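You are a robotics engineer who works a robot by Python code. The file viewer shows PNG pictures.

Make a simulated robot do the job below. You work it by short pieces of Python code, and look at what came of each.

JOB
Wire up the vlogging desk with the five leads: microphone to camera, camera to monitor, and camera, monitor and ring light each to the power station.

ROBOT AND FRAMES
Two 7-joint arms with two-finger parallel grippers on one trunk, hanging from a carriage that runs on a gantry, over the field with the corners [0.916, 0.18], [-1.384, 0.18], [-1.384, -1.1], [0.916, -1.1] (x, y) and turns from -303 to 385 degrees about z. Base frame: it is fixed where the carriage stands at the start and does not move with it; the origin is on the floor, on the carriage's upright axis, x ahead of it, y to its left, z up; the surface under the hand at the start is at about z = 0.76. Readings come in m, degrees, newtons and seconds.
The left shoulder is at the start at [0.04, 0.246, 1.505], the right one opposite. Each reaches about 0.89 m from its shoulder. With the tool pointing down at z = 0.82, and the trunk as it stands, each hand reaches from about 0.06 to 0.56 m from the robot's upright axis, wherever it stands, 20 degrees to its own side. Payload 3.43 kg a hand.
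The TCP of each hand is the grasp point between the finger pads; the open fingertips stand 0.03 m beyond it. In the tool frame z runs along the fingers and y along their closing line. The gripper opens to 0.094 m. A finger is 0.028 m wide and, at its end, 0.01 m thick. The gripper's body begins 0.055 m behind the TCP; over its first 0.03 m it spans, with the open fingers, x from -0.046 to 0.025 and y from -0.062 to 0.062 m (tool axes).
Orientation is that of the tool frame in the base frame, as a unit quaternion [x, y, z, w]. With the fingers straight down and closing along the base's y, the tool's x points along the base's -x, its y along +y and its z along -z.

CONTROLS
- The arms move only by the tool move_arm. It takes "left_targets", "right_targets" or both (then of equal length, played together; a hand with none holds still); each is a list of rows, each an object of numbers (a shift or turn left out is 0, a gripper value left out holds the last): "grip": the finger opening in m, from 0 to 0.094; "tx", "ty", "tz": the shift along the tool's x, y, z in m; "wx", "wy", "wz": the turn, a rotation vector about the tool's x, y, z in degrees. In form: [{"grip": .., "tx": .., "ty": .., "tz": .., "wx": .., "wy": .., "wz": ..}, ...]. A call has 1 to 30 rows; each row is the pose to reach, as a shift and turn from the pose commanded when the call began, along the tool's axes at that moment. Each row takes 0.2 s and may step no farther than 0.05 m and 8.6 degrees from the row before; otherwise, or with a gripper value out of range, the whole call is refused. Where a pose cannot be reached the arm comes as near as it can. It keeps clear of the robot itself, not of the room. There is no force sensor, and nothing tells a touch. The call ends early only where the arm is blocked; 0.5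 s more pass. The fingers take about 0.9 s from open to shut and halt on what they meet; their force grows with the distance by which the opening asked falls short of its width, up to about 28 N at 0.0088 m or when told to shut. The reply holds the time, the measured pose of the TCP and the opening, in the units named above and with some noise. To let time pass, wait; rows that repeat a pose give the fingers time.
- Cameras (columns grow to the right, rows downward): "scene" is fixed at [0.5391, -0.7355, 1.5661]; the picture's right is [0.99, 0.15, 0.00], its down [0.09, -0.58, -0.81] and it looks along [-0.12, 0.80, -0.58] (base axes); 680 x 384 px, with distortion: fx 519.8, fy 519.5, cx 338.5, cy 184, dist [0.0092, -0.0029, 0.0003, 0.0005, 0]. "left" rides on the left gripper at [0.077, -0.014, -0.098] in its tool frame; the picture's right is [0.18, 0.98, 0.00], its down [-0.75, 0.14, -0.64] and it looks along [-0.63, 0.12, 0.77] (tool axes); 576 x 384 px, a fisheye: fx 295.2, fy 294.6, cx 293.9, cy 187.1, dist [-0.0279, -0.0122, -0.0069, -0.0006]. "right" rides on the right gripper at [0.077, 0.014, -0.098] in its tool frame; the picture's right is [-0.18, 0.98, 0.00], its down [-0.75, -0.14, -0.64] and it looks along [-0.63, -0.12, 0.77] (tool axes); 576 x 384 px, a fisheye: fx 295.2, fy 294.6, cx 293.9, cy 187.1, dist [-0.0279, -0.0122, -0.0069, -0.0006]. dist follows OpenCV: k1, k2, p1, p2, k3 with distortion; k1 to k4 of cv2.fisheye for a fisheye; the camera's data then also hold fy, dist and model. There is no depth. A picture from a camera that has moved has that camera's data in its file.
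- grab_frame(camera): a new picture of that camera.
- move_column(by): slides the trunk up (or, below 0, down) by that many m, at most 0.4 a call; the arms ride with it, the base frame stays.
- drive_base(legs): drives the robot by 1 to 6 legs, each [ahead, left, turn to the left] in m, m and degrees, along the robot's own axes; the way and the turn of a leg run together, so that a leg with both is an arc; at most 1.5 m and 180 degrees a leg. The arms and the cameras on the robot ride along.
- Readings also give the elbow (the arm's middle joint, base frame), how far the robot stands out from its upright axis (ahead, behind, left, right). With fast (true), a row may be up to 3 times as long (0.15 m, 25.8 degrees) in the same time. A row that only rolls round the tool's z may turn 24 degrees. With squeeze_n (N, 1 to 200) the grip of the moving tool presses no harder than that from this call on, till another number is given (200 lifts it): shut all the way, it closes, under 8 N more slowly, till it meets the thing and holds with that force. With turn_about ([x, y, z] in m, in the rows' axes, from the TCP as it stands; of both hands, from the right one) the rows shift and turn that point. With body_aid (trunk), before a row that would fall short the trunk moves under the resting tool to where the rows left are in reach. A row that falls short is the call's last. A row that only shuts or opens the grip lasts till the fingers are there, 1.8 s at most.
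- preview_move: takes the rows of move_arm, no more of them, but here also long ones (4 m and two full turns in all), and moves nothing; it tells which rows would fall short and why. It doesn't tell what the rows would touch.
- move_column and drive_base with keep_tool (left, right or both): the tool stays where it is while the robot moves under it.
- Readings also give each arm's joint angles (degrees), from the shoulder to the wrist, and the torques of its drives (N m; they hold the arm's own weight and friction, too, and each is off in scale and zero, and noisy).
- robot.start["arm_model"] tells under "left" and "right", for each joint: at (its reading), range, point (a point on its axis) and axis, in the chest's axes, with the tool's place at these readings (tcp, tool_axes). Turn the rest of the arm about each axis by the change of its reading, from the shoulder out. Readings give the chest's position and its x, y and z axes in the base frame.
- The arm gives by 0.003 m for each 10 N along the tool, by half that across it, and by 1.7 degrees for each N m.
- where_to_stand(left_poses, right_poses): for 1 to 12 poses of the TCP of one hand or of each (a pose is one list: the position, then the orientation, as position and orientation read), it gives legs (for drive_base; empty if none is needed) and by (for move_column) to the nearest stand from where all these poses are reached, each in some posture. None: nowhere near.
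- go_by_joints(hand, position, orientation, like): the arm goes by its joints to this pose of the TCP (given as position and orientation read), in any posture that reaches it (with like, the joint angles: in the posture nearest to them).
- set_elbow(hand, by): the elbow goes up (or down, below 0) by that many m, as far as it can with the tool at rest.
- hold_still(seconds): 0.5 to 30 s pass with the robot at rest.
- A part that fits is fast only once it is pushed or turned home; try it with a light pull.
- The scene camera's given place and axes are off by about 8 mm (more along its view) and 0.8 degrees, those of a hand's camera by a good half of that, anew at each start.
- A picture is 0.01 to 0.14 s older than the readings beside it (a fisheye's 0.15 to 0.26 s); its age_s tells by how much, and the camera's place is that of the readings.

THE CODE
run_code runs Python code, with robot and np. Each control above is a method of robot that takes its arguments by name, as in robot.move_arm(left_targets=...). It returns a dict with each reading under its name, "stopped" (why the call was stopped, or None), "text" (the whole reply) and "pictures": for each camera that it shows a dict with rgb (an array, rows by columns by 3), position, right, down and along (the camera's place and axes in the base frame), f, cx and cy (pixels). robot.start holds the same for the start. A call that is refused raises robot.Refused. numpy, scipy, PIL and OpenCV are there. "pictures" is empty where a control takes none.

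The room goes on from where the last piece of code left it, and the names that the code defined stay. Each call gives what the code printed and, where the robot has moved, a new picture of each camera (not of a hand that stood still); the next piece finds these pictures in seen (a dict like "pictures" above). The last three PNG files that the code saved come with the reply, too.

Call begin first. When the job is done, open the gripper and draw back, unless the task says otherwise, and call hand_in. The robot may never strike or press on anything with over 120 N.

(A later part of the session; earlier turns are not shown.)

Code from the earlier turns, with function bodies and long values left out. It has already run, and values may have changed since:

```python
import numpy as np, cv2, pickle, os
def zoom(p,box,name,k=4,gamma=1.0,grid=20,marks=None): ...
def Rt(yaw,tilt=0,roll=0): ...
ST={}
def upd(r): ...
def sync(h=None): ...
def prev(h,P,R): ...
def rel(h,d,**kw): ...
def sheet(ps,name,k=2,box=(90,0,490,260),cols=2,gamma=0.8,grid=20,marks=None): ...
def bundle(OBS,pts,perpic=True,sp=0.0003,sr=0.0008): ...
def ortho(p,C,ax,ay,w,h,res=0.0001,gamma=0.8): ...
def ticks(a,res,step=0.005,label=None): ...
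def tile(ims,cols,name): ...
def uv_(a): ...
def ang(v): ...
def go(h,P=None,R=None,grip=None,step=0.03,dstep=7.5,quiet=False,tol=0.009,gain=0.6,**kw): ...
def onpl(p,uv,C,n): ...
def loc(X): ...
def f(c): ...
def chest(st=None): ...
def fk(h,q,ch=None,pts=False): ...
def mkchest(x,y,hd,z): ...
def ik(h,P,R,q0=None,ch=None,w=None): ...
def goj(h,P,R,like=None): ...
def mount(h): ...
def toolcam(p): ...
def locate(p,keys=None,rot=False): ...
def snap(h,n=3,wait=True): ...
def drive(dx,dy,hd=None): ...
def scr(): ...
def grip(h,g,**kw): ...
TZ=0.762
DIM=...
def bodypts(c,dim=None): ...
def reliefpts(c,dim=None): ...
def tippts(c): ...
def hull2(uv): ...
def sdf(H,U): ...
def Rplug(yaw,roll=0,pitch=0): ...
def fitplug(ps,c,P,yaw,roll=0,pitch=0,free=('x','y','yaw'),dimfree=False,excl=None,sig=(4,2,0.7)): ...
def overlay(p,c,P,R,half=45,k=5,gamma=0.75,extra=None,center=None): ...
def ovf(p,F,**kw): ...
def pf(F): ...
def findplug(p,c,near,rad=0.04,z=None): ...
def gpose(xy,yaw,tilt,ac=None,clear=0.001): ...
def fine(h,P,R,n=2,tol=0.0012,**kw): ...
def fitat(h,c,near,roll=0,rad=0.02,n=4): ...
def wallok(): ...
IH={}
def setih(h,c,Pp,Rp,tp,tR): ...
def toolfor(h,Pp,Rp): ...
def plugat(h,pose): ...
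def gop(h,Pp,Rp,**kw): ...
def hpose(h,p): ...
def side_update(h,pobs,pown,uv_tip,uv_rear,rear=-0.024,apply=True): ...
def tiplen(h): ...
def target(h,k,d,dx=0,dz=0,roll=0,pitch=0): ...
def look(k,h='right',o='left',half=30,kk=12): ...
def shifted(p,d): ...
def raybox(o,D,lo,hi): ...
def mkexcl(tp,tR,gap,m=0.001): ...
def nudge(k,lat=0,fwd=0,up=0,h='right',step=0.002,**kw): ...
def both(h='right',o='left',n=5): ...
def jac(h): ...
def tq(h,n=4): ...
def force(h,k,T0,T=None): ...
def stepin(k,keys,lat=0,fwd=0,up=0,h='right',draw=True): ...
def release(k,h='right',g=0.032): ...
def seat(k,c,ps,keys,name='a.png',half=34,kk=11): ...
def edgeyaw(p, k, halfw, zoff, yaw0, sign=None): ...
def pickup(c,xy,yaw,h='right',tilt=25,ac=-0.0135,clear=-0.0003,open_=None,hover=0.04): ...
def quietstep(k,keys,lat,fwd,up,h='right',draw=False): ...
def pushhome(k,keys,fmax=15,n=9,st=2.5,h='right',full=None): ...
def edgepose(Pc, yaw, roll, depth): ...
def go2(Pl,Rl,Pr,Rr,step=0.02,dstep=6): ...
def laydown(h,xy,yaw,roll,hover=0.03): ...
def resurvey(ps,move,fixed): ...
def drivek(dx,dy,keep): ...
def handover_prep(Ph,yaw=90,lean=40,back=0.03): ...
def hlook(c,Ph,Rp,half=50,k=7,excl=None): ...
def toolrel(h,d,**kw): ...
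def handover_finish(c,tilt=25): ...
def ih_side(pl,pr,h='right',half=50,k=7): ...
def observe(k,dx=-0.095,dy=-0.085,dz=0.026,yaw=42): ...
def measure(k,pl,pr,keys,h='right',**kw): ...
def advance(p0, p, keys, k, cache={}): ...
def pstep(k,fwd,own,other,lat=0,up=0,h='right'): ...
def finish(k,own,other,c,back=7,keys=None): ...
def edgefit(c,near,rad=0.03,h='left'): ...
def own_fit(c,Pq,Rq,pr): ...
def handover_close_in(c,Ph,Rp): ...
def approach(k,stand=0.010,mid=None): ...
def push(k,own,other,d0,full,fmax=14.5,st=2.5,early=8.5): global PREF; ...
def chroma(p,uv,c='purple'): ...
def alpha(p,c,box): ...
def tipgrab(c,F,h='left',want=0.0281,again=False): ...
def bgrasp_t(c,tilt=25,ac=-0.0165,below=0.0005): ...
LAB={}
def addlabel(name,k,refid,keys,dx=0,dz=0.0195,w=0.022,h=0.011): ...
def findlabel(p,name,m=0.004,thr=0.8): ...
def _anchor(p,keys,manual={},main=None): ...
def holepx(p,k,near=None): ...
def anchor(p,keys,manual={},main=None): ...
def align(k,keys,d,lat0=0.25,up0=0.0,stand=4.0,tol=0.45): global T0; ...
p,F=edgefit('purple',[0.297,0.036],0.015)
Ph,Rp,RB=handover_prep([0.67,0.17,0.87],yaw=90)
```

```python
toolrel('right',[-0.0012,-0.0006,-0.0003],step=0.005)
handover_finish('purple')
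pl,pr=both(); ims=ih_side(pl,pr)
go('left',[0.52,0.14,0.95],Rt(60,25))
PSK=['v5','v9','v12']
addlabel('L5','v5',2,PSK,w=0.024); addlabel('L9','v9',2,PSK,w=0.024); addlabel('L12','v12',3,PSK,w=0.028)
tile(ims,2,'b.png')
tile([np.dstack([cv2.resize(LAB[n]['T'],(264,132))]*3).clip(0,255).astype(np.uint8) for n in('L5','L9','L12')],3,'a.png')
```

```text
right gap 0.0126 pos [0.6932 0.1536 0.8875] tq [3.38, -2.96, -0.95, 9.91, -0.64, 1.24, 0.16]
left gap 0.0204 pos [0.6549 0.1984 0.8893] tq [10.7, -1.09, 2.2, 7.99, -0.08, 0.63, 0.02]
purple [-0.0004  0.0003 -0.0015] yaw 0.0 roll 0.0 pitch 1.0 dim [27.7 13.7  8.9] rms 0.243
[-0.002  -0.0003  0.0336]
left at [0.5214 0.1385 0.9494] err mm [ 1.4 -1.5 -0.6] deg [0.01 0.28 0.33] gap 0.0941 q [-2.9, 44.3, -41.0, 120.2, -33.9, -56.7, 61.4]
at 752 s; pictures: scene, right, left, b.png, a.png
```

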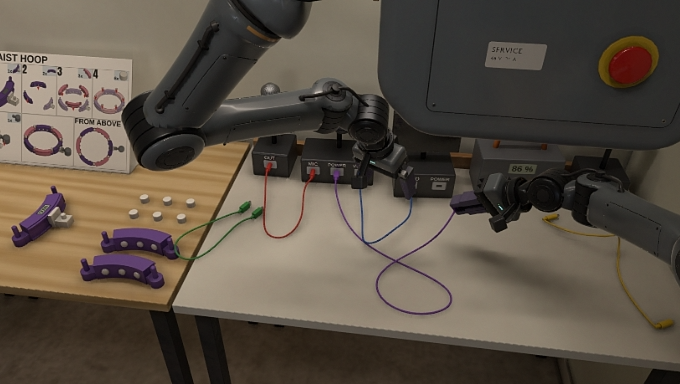

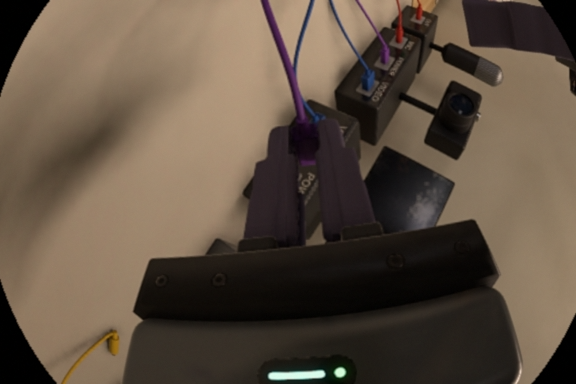

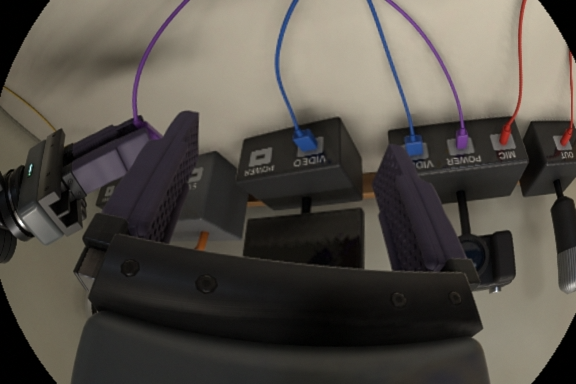

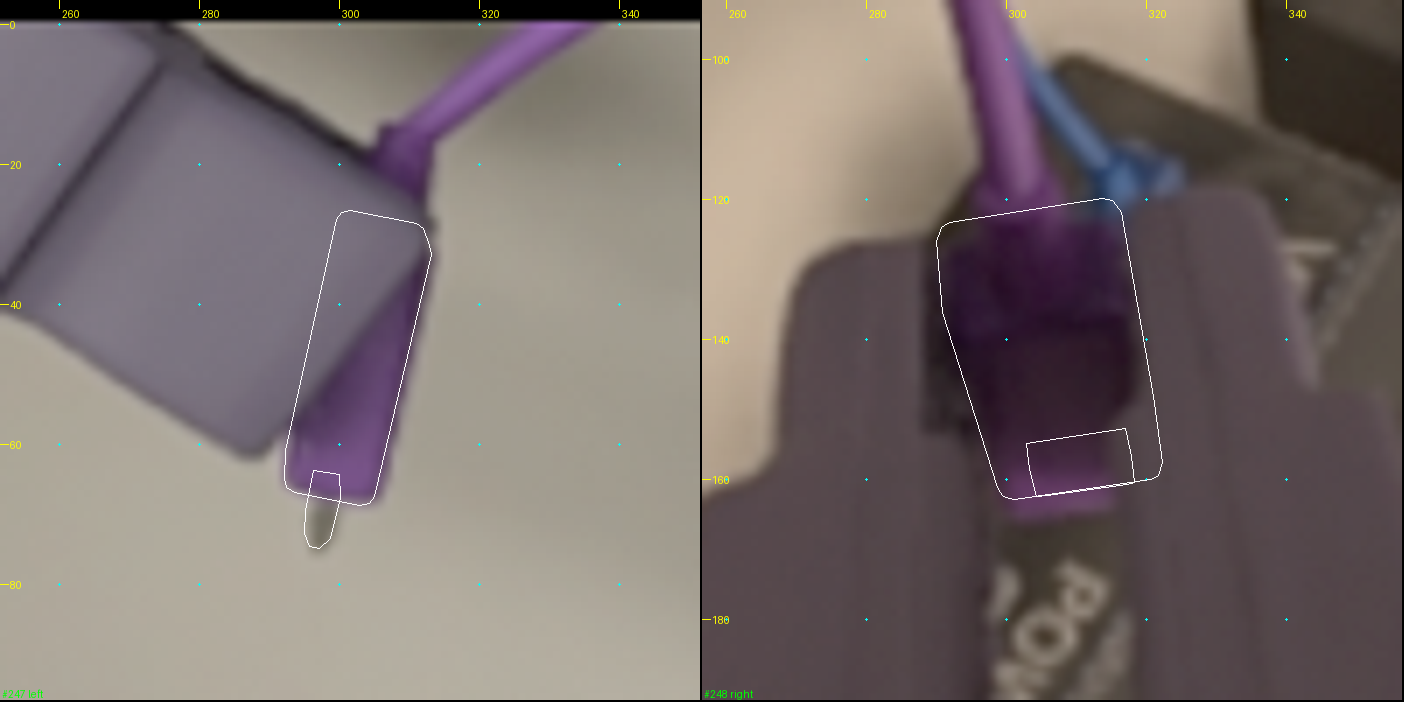

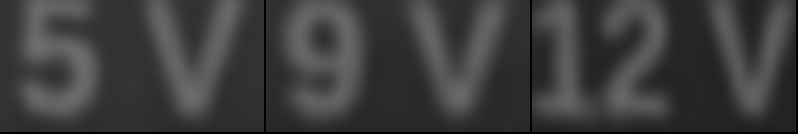

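```python
IH['right']['R']=Rt(0,25).T@Rplug(0,0,0.2); IH['right']['t']=np.array([-0.003,-0.0005,0.033])
gop('right',[0.74,0.2,0.86],Rplug(92),step=0.015,dstep=6); wallok()
approach('v9',0.016,[0.83,0.24,0.84]); wallok()
observe('v9',dx=-0.095,dy=-0.088,dz=0.03,yaw=42)
PL_=['v5','v12','L5','L9','L12']
pl,pr=both(n=8); d,F=measure('v9',pl,pr,PL_,manl={'v9':holepx(pl,'v9')},half=36,kk=11)
```

```text
right at [0.741  0.1824 0.8891] err mm [ 0.9 -1.   0.4] deg [ 0.28  0.02 -0.17] gap 0.0126 q [-0.5, 18.2, -53.5, 99.1, 25.3, -66.9, 29.4]
  right side at 1.081 elbow [0.9977, -0.1376, 1.1238]
right at [0.8322 0.2257 0.8688] err mm [1.3 2.3 0.1] deg [-0.2  -0.16  0.16] gap 0.0126 q [-6.9, 17.6, -29.2, 96.4, 0.3, -59.7, 28.6]
right at [0.8496 0.2849 0.8352] err mm [-0.4 -1.8  0.3] deg [-0.18 -0.18  0.24] gap 0.0126 q [1.6, 13.1, -24.9, 80.8, -5.5, -53.6, 27.5]
right fine [0.8492 0.3074 0.8303] [ 0.7  1.6 -0.6] [5.0, 11.5, -23.6, 76.0, -7.2, -52.3, 27.2]
  right side at 1.051 elbow [0.9759, -0.0926, 1.1208]
left at [0.7554 0.2605 0.8314] err mm [-1.8 -2.1 -0.8] deg [-0.19  0.05 -0.1 ] gap 0.0941 q [19.0, 7.3, -63.3, 65.1, -4.9, -29.9, 29.4]
  anchor left ['v5', 'v9', 'L5', 'L9'] [ 1.1  1.2 -0.5] res [[-0.2, -0.0], [0.2, -0.0], [-0.3, 0.1], [-0.2, 0.2]]
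  anchor right ['v12', 'v5', 'L5', 'L12'] [ 0.1 -0.4  0.4] res [[0.1, -0.0], [0.1, 0.1], [-0.0, -0.0], [-0.1, 0.0]]
FIT tip lat,fwd,up [  1.  -14.1  -0.4] (by own camera+in-hand [  0.9 -15.6  -0.4] ) yaw 0.1 pitch -0.2 roll 0.3 rms 0.153 inhand [-4.4 -0.6 33.6]
at 764 s; pictures: scene, right, left, a.png
```

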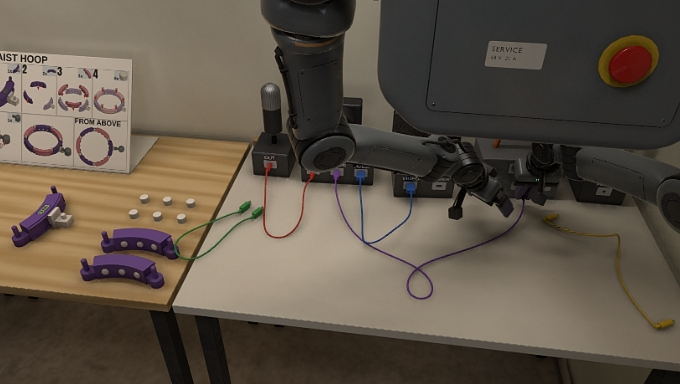

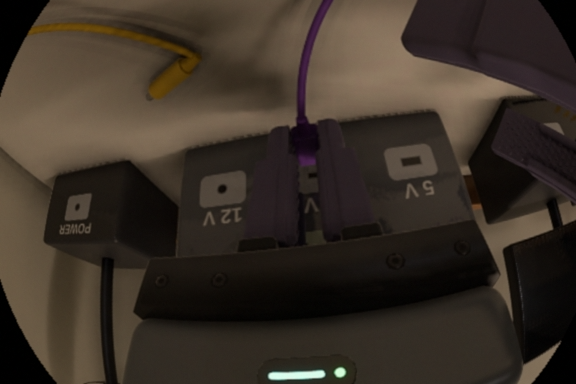

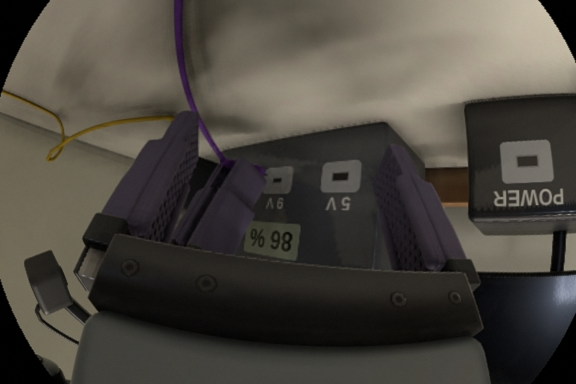

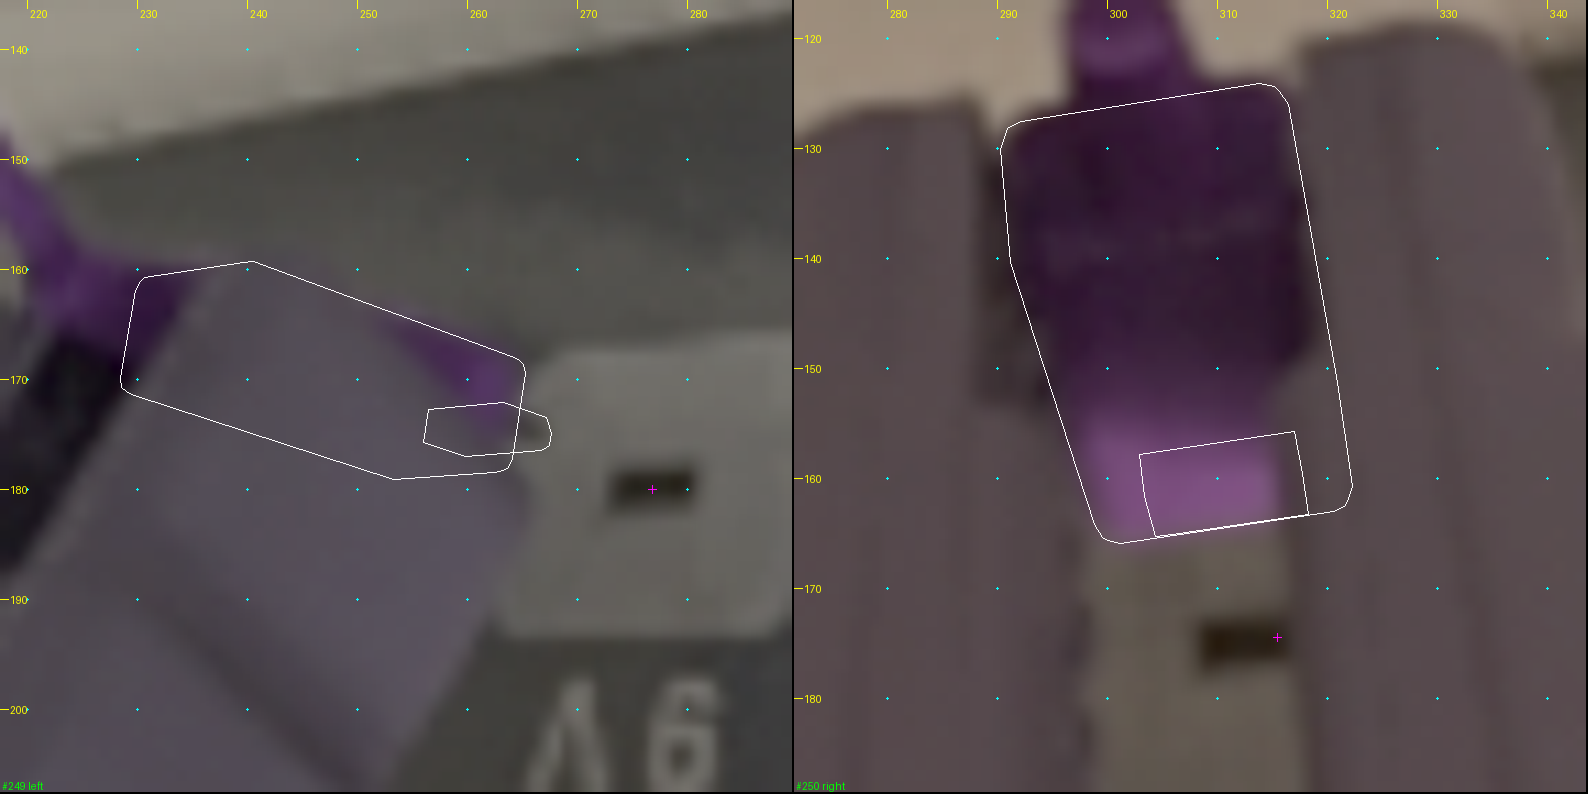

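```python
d,F=measure('v9',pl,pr,PL_,update=True,draw=False)
d,ok=align('v9',PL_,d,lat0=0.0,up0=0.15)
if ok: push('v9',['v5','v12','L5','L12'],['monP','ring'],d[1],6,st=2.0,early=13)
pl,pr=both(); d,F=measure('v9',pl,pr,PL_,half=36,kk=11)
```

```text
anchor left ['v5', 'L5', 'L9'] [ 0.6  0.3 -0.2] res [[-0.0, -0.0], [-0.1, -0.0], [0.2, 0.1]]
  anchor right ['v12', 'v5', 'L5', 'L12'] [ 0.1 -0.4  0.4] res [[0.1, -0.0], [0.1, 0.1], [-0.0, -0.0], [-0.1, 0.0]]
FIT tip lat,fwd,up [  1.  -14.3  -0.2] (by own camera+in-hand [  0.9 -15.6  -0.4] ) yaw 0.1 pitch -0.2 roll 0.3 rms 0.159 inhand [-4.2 -0.6 33.4]
step 8.3 tip [-1.8 -6.1  0.8] F [ 0.   0.5 -0.5] tcp [0.8463 0.3152 0.832 ]
step 2.5 tip [-0.1 -3.8 -0.1] F [ 0.   0.1 -0. ] tcp [0.8471 0.3177 0.831 ]
step 2.0 F [ 0.2 -0.1  0.9] tcp adv 3.0 rel device [('v5', 2.5, 0.6), ('v12', 2.6, 0.2), ('L5', 2.5, 0.6), ('L12', 2.6, 0.3)] rel others [('ring', 2.2)]
step 2.0 F [0.  1.1 0.2] tcp adv 3.3 rel device [('v5', 3.3, 0.6), ('v12', 3.4, 0.2), ('L5', 3.3, 0.5), ('L12', 3.4, 0.3)] rel others [('ring', 3.1)]
step 2.0 F [-0.5  3.4  1.1] tcp adv 4.3 rel device [('v5', 4.3, 0.7), ('v12', 4.5, 0.1), ('L5', 4.2, 0.8), ('L12', 4.6, 0.2)] rel others [('ring', 4.0)]
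step 2.0 F [-0.7  5.9 -0.6] tcp adv 4.2 rel device [('v5', 4.8, 0.8), ('v12', 5.3, 0.1), ('L5', 4.8, 0.8), ('L12', 5.3, 0.1)] rel others [('ring', 4.8)]
step 2.0 F [-1.1  8.3 -3.1] tcp adv 5.1 rel device [('v5', 6.0, 0.6), ('v12', 6.3, 0.1), ('L5', 5.9, 0.7), ('L12', 6.4, 0.2)] rel others [('ring', 5.9)]
step 2.0 F [-1.7 11.1 -5.4] tcp adv 6.4 rel device [('v5', 6.9, 0.3), ('v12', 7.0, 0.3), ('L5', 6.9, 0.4), ('L12', 7.1, 0.4)] rel others [('ring', 6.7)]
step 2.0 F [-2.9  9.2 -3.5] tcp adv 9.6 rel device [('v5', 10.2, 0.2), ('v12', 10.2, 0.4), ('L5', 10.1, 0.3), ('L12', 10.2, 0.4)] rel others [('ring', 9.6)]
step 2.0 F [-3.  12.9 -5.4] tcp adv 10.1 rel device [('v5', 10.4, 0.2), ('v12', 10.5, 0.4), ('L5', 10.3, 0.3), ('L12', 10.5, 0.4)] rel others [('ring', 10.0)]
step 2.0 F [-1.7 15.3 -7.2] tcp adv 9.9 rel device [('v5', 10.3, 0.2), ('v12', 10.5, 0.3), ('L5', 10.4, 0.3), ('L12', 10.6, 0.4)] rel others [('ring', 10.4)]
depth 6.6 of 6.0
  anchor left ['v5', 'L5'] [ 0.3 -0.2 -0.6] res [[0.0, 0.0], [-0.1, -0.0]]
  anchor right ['v12', 'v5', 'L5', 'L12'] [ 0.2  0.2 -0.7] res [[0.1, 0.0], [-0.0, 0.0], [-0.0, -0.1], [-0.1, 0.0]]
FIT tip lat,fwd,up [-0.   6.4  0. ] (by own camera+in-hand [-0.1  7.  -0.1] ) yaw 0.1 pitch -0.7 roll 0.2 rms 0.156 inhand [-3.7 -0.6 33. ]
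at 789 s; pictures: scene, right, a.png
```

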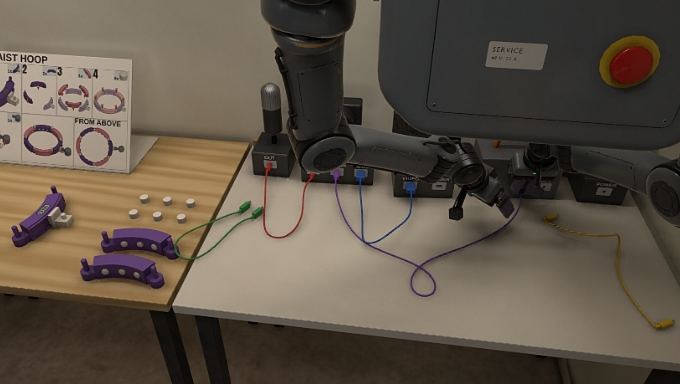

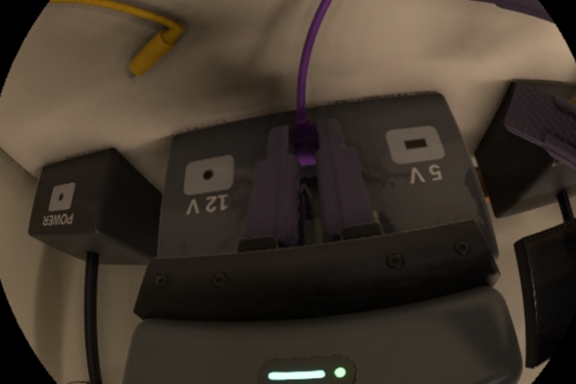

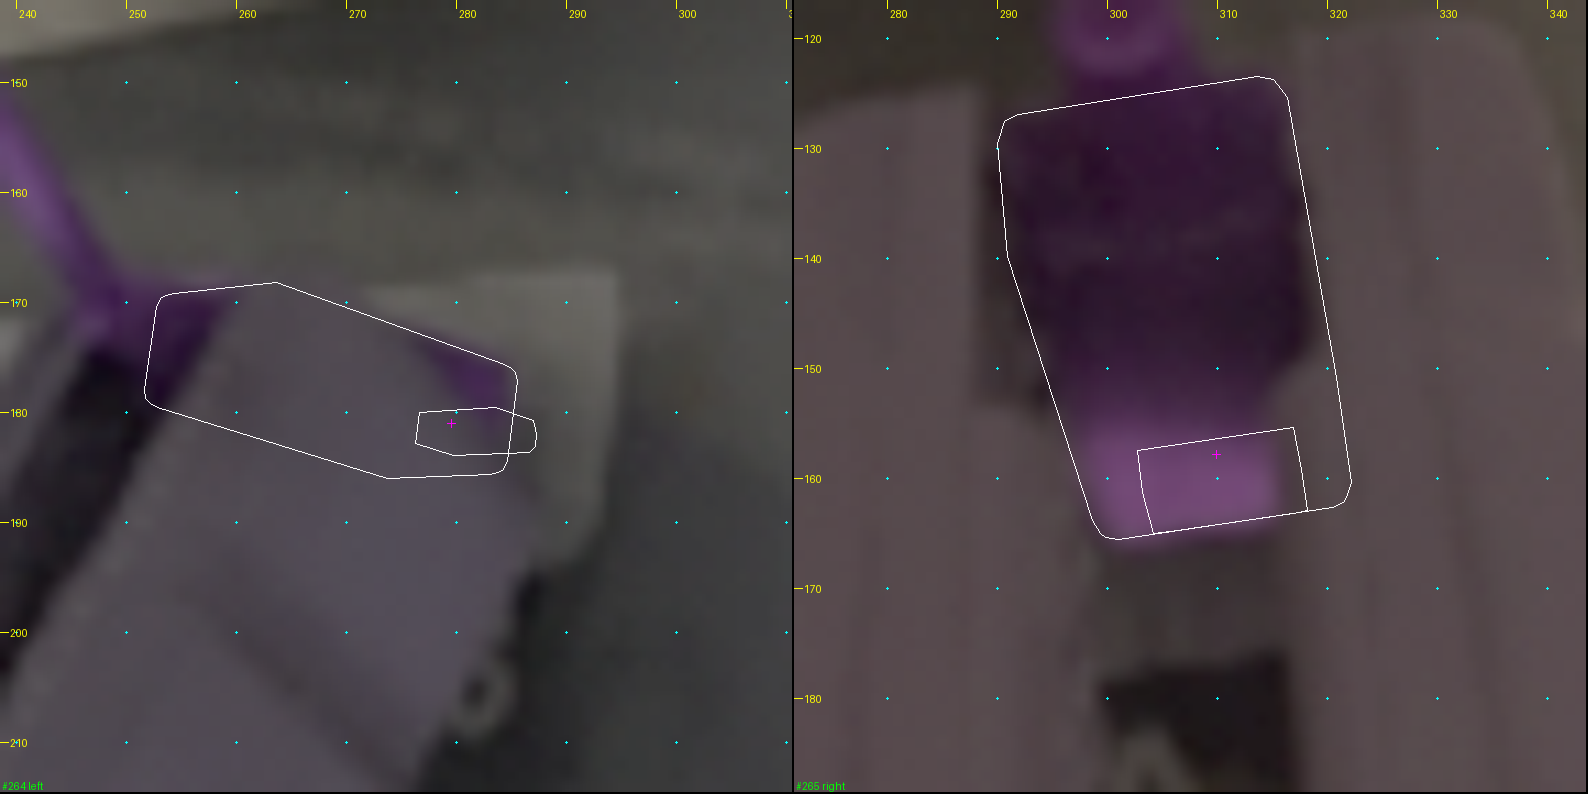

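```python
finish('v9',['v5','v12','L5','L12'],['monP','ring'],'purple',keys=PL_)
```

```text
step -7.0 F [-2.3  2.7 -0.2] tcp adv 9.7 rel device [('v5', 10.4, 0.3), ('v12', 10.4, 0.3), ('L5', 10.3, 0.3), ('L12', 10.3, 0.4)] rel others [('ring', 10.0)]
step -2.0 F [-1.7 -3.3  2.8] tcp adv 9.7 rel device [('v5', 10.5, 0.3), ('v12', 10.4, 0.3), ('L5', 10.3, 0.4), ('L12', 10.1, 0.4)] rel others [('ring', 9.8)]
right gap 0.0314 pos [0.8456 0.3276 0.8316] tq [11.62, 0.2, 2.82, 8.41, 0.37, 0.37, 0.14]
  anchor left ['v12', 'v5', 'L5', 'L9', 'L12'] [ 0.7  0.3 -0. ] res [[0.2, 0.1], [0.0, -0.1], [-0.1, -0.0], [-0.0, -0.0], [-0.0, 0.1]]
  anchor right ['v12', 'v5', 'L5', 'L9'] [-1.  -0.8 -0.5] res [[-0.0, 0.0], [0.1, 0.1], [0.0, -0.0], [-0.0, -0.1]]
at 798 s; pictures: scene, right, a.png
```

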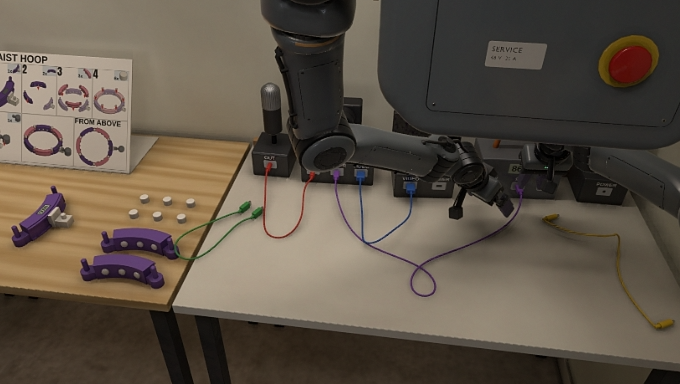

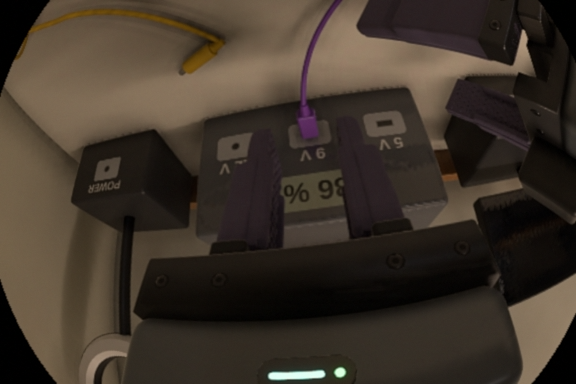

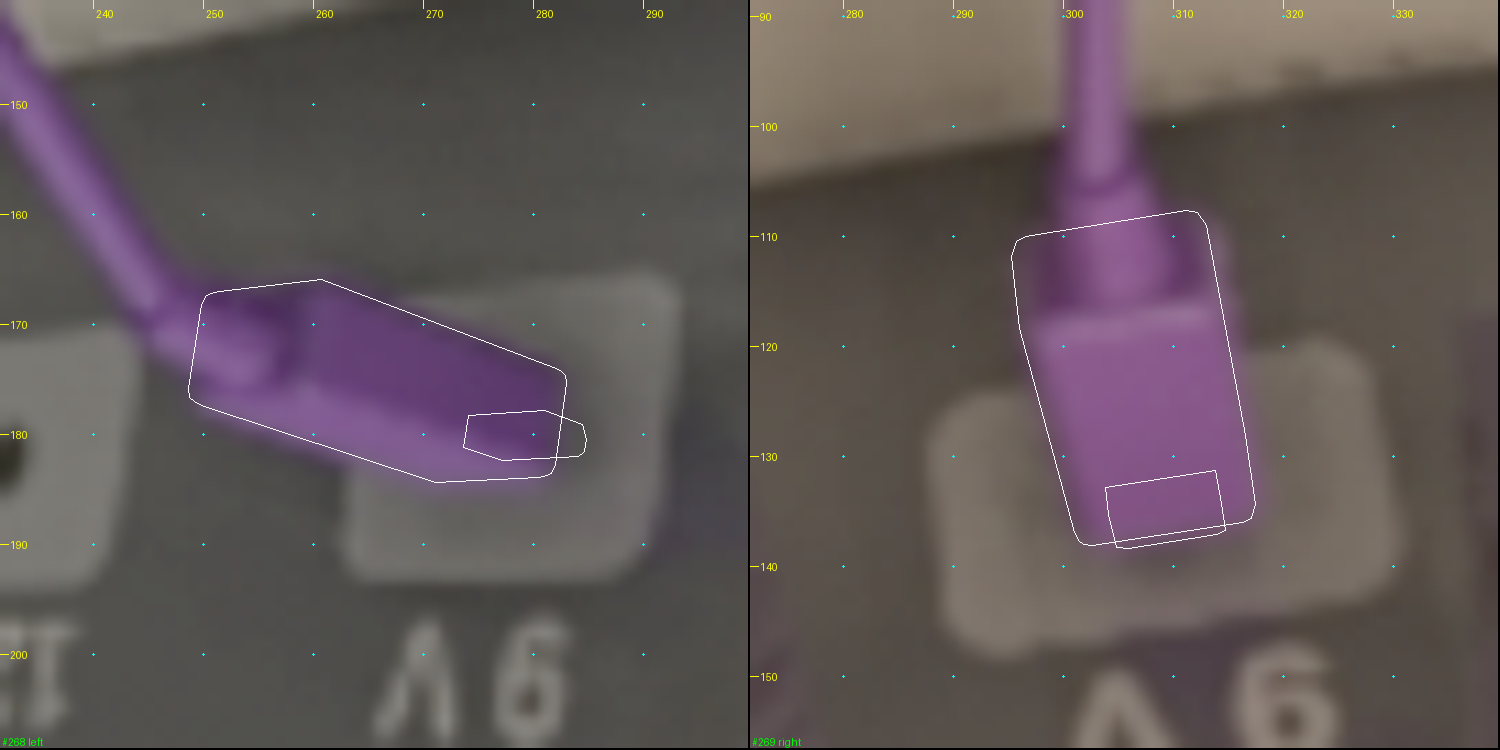

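```python
go('left',[0.72,0.20,0.88],Rt(50,35),quiet=True)
go('left',[0.55,0.13,0.94],Rt(70,15))
go('right',[0.80,0.13,0.94],Rt(90,15),grip=0.05); wallok()
drive(-0.44,0.0)
go('left',[0.11,0.14,0.93],Rt(64,10),quiet=True); pa=snap('left',4)
go('right',[0.33,0.13,0.93],Rt(90,0),quiet=True); pb=snap('right',4)
sheet([pa,pb],'a.png',2,(40,0,540,330),2,0.75,0)
```

```text
left at [0.5519 0.1304 0.9401] err mm [1.9 0.4 0.1] deg [ 0.12 -0.35  0.  ] gap 0.0941 q [-15.1, 17.1, -21.7, 116.3, -39.8, -77.6, 47.6]
right at [0.7996 0.1269 0.9407] err mm [-0.4 -3.1  0.7] deg [-0.13 -0.26  0.13] gap 0.0501 q [-13.2, 22.8, -36.9, 117.6, 4.6, -82.0, 37.4]
  right side at 1.113 elbow [1.0328, -0.1991, 1.1346]
base [0.2153, -0.1899, 89.5] None L [0.1018 0.1314 0.9378] R [0.3503 0.1267 0.9413] [0.357, 0.094, 0.406, 0.436]
at 809 s; pictures: scene, right, left, a.png
```

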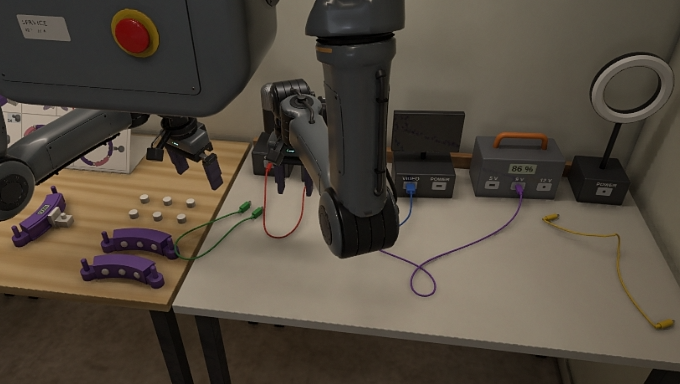

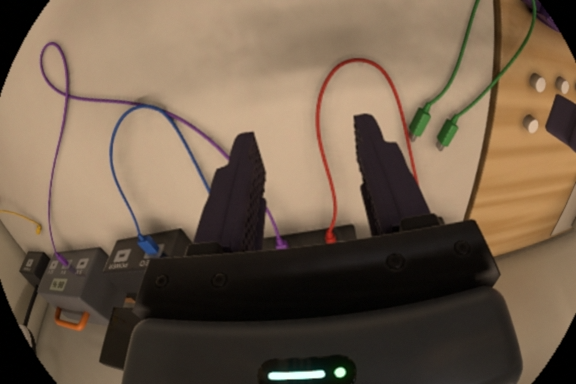

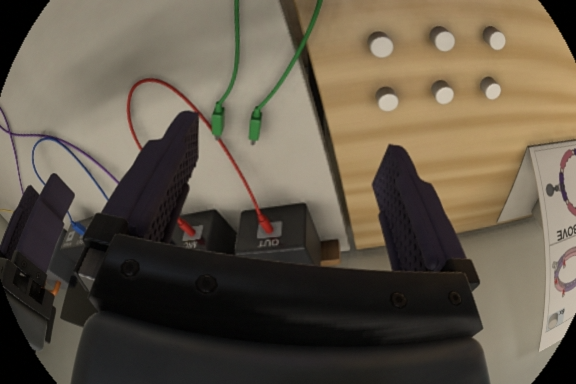

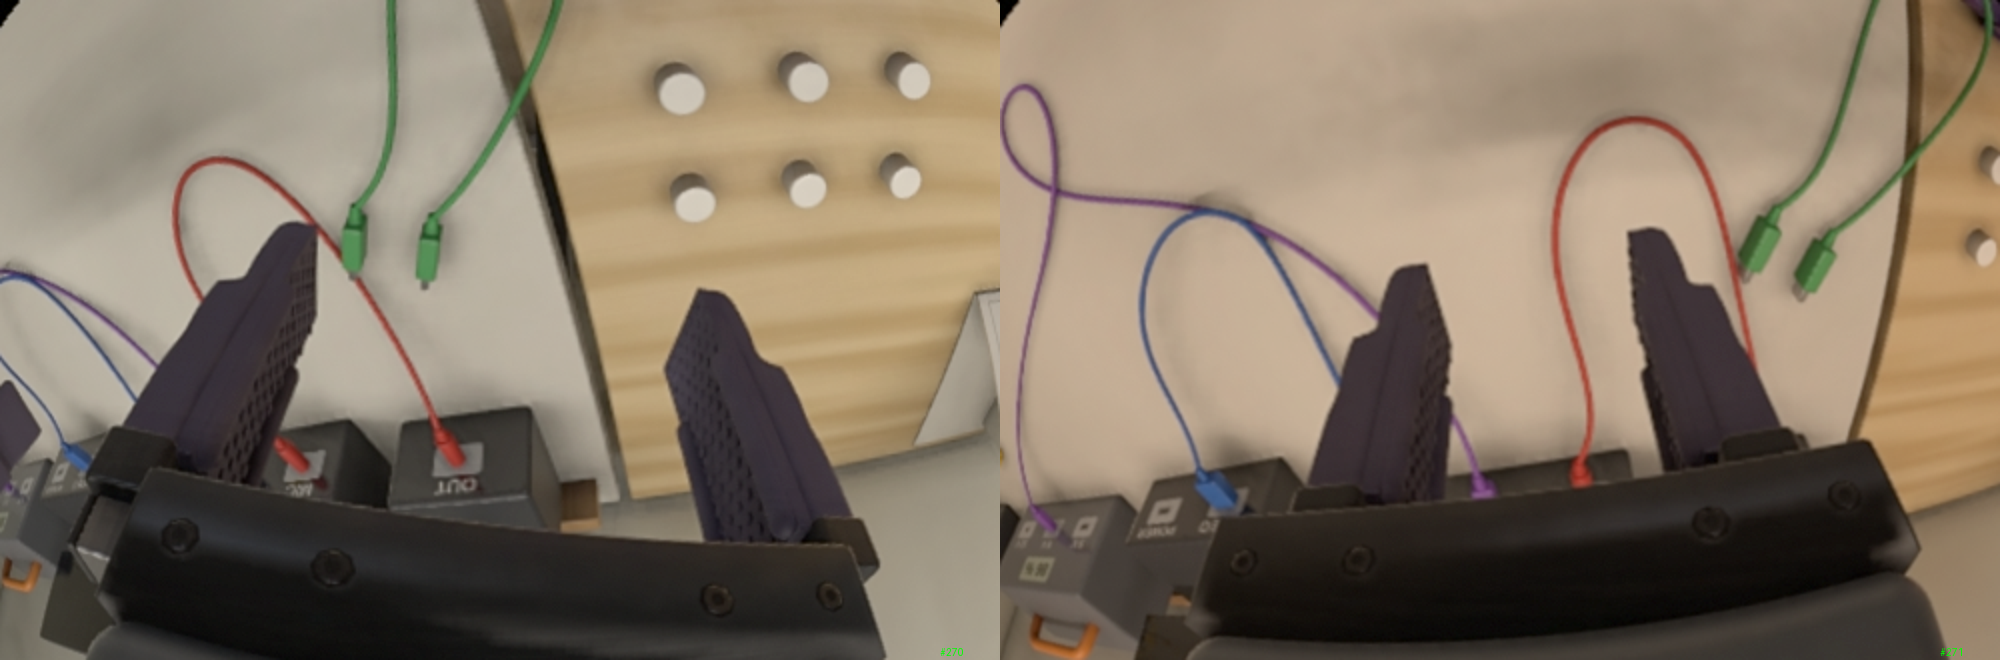

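```python
go('right',[0.42,0.10,0.95],Rt(90,0),quiet=True)
go('left',[0.08,0.04,0.88],Rt(80,10),quiet=True); pc=snap('left',4)
go('left',[0.15,0.17,0.86],Rt(45,10),quiet=True,grip=0.094); p1=snap('left',5)
go('left',[0.195,0.21,0.835],Rt(64,0),quiet=True); p2=snap('left',5)
go('left',[0.21,0.185,0.835],Rt(115,15),quiet=True); p3=snap('left',5)
GP={}
ims=[]
for n,xy in(('g1',[0.177,0.217]),('g2',[0.213,0.200])):
    xy,yw=findplug(p2,'green',xy,0.018,TZ+0.008); print(xy,yw)
    F=fitplug([p1,p2,p3,pb],'green',list(xy)+[TZ+0.008],64,90,free=('x','y','z','yaw','roll','pitch'),dimfree=True); pf(F); GP[n]=F
    ims+=[ovf(q,F,half=40,k=6) for q in(p1,p2,p3)]
tile(ims,3,'a.png')
zoom(pc,(200,0,520,220),'b.png',4,0.7,0)
```

```text
[0.1783 0.2198] 67.7524493656433
green [0.1782 0.2188 0.7686] yaw 63.9 roll 88.9 pitch 0.7 dim [27.1 16.3  9.8] rms 0.127
[0.2145 0.2019] 63.82518153308405
green [0.2142 0.2012 0.7683] yaw 64.5 roll 91.8 pitch -0.3 dim [27.1 17.1  9.9] rms 0.123
at 818 s; pictures: scene, right, left, a.png, b.png
```

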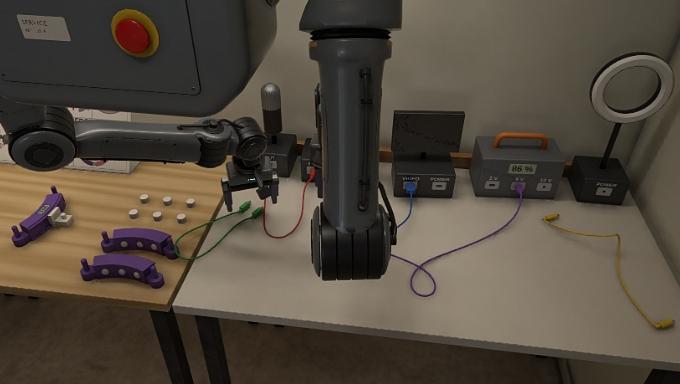

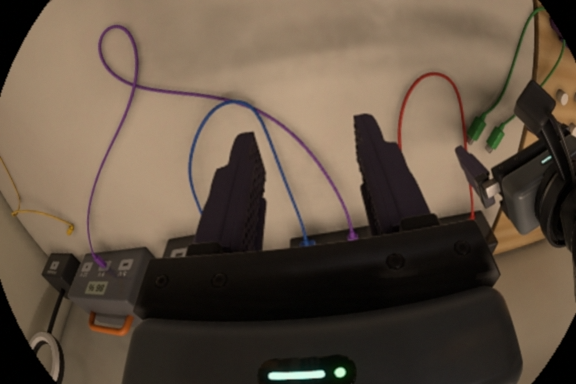

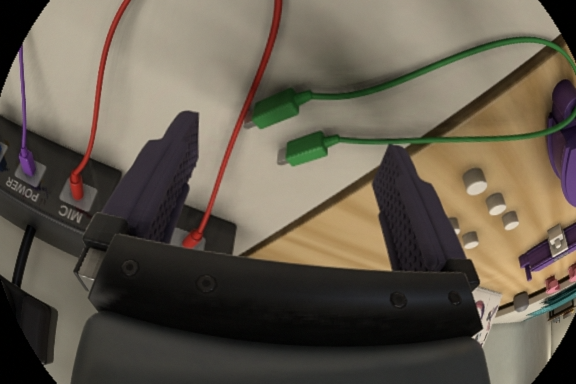

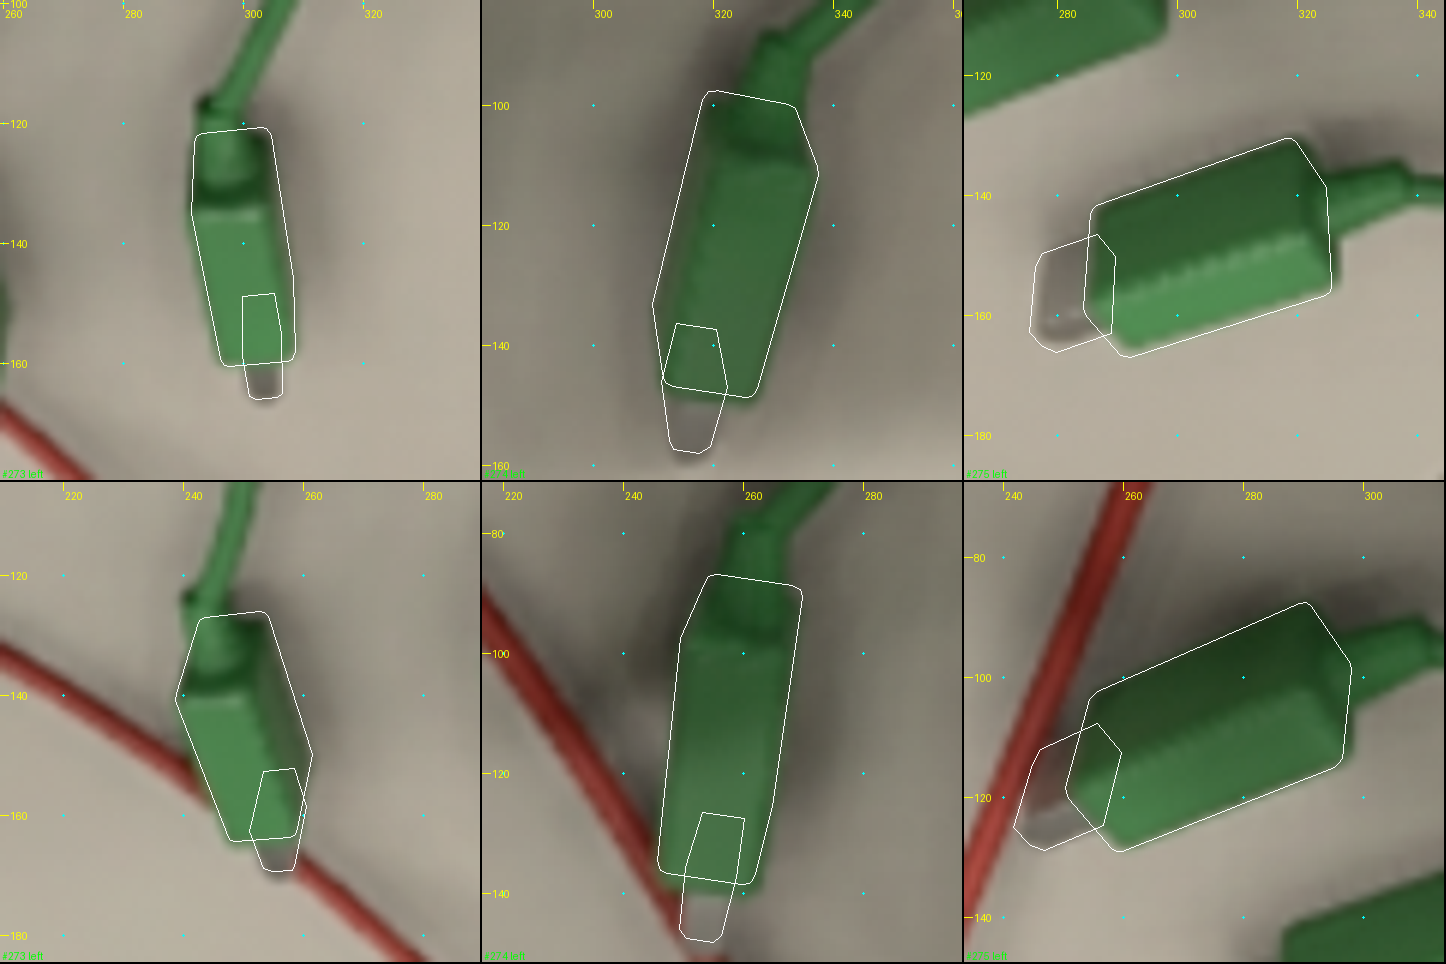

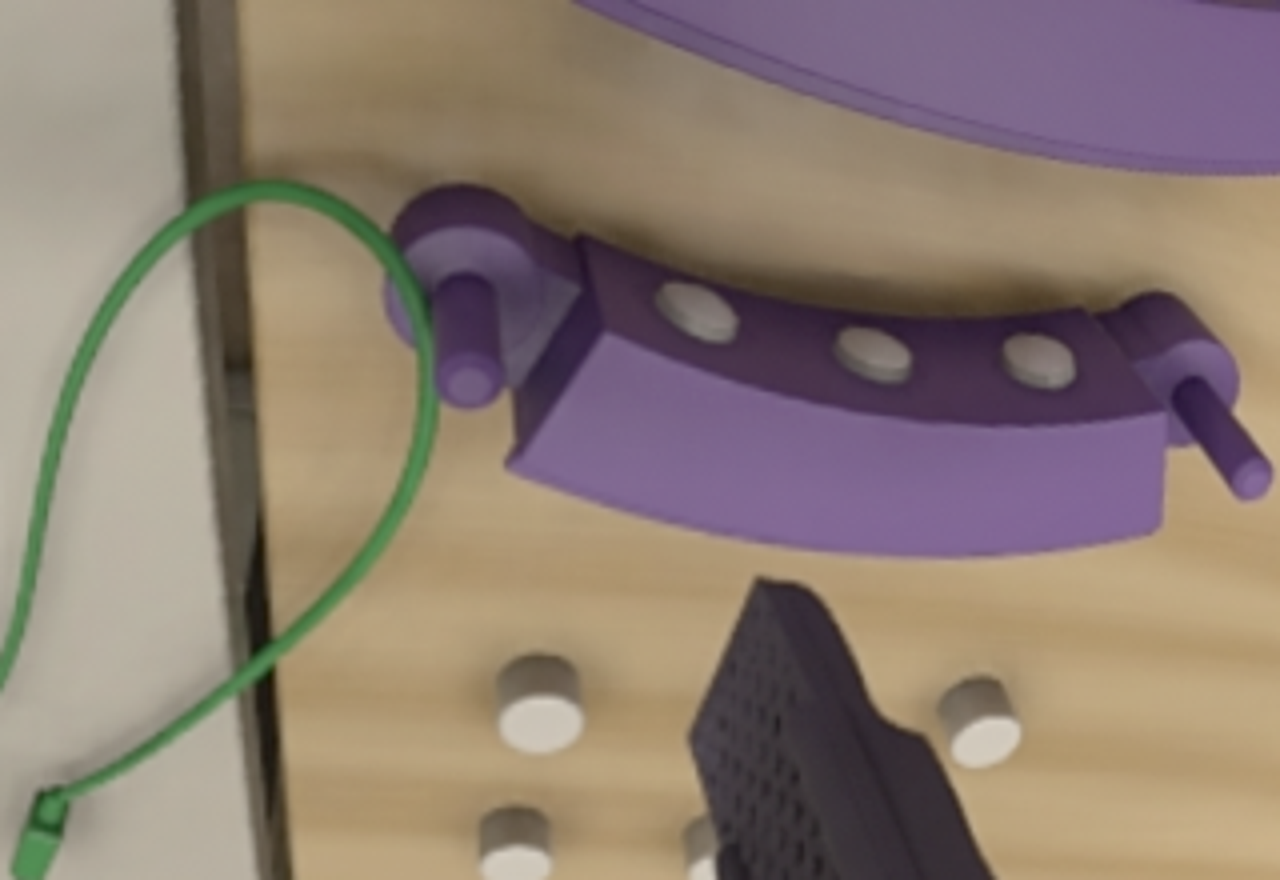

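```python
DIM['green']=[0.0273,0.0168,0.0099,0.009]
go('left',[0.16,0.17,0.88],Rt(90,10),quiet=True)
go('left',[0.02,0.12,0.93],Rt(70,10),quiet=True)
drive(-0.06,0.0)
F=GP['g2']
P,R=edgepose(F['P']*[1,1,0]+[0,0,TZ+0.0084]-uv_(F['yaw'])*0.008,F['yaw'],0,-0.001)
print(prev('right',P,R))
go('right',P+[0,0,0.10],R,grip=0.024,quiet=True)
go('right',P+[0,0,0.02],R,grip=0.024)
p=snap('right',4); F2=fitplug([p],'green',F['P']*[1,1,0]+[0,0,TZ+0.0084],F['yaw'],90,free=('x','y','yaw'),excl=mkexcl(p['tp'],p['tR'],ST['right_finger_gap'])); pf(F2)
tile([ovf(p,F2,half=70,k=6)],1,'a.png')
```

```text
base [0.1596, -0.1871, 89.4] None L [-0.0396  0.1189  0.93  ] R [0.3605 0.1018 0.9511] [0.343, 0.132, 0.332, 0.323]
every row is in reach
right at [0.2104 0.1922 0.8203] err mm [-0.3 -1.8 -0.1] deg [-0.09  0.35  0.14] gap 0.0241 q [1.5, -3.6, -29.4, 74.9, 9.9, -77.8, 44.7]
green [0.2138 0.1986 0.7704] yaw 65.1 roll 90.0 pitch 0.0 dim [27.3 16.8  9.9] rms 0.073
at 827 s; pictures: scene, right, left, a.png
```

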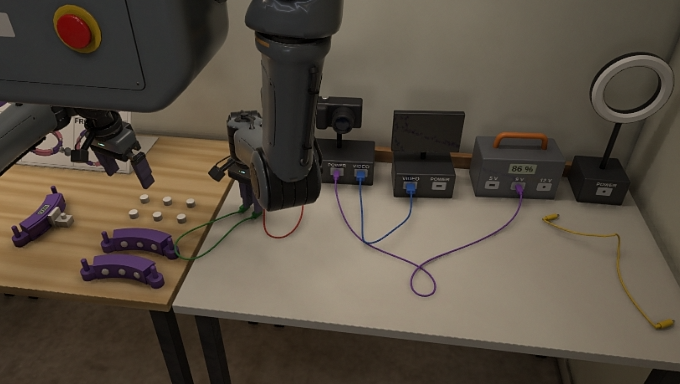

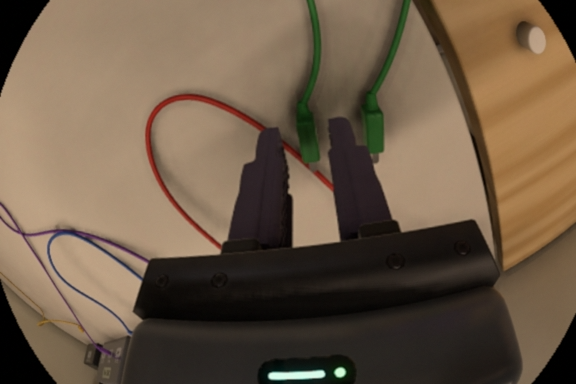

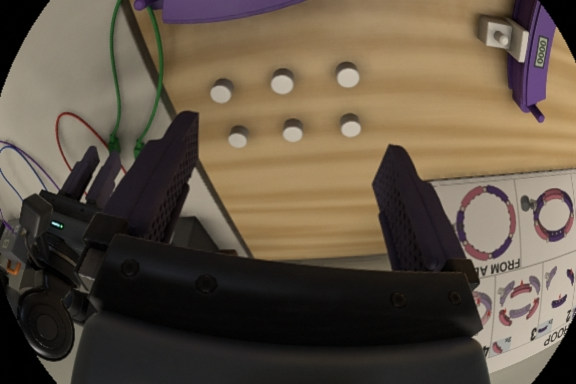

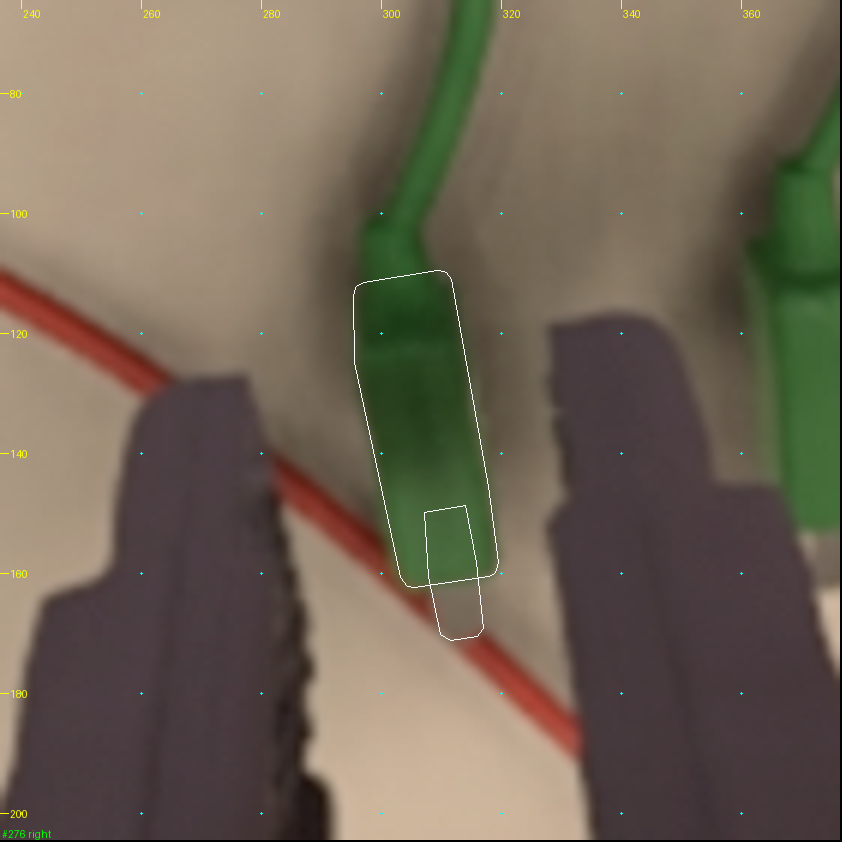

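```python
P,R=edgepose(F2['P']-uv_(F2['yaw'])*0.006,F2['yaw'],0,-0.0005)
fine('right',P,R,step=0.005); grip('right',0)
IH['right']=dict(c='green',t=np.array([-0.006,0,0.0295]),R=Rt(0,0).T@Rplug(0,90))
rel('right',[0,0,0.03],step=0.008); p2=snap('right',3)
go('right',[0.27,0.16,0.86],Rt(60,0),step=0.012)
go('right',[0.35,0.13,0.86],Rt(55,0),step=0.012)
tile([overlay(p2,'green',*plugat('right',(p2['tp'],p2['tR'])),half=60,k=5)],1,'a.png')
```

```text
right fine [0.2122 0.1932 0.7995] [ 1.   0.1 -0.4] [2.7, -4.4, -29.2, 69.9, 9.8, -74.2, 44.8]
right gap 0.0098 pos [0.2107 0.1933 0.8002] tq [8.65, -5.38, -0.06, 8.9, 0.11, -0.05, 0.14]
right at [0.2121 0.1944 0.8312] err mm [0.3 1.2 1.5] deg [ 0.08 -0.    0.24] gap 0.0098 q [1.6, -2.9, -30.4, 77.0, 10.6, -79.8, 44.3]
right at [0.2706 0.1576 0.8596] err mm [ 0.6 -2.4 -0.4] deg [0.1  0.06 0.16] gap 0.0098 q [-8.1, 2.8, -26.0, 93.4, 12.1, -84.6, 43.5]
right at [0.3489 0.1305 0.8602] err mm [-1.1  0.5  0.2] deg [ 0.06 -0.36  0.18] gap 0.0098 q [-16.6, 3.3, -13.9, 100.8, 10.3, -83.8, 38.5]
at 835 s; pictures: scene, right, a.png
```

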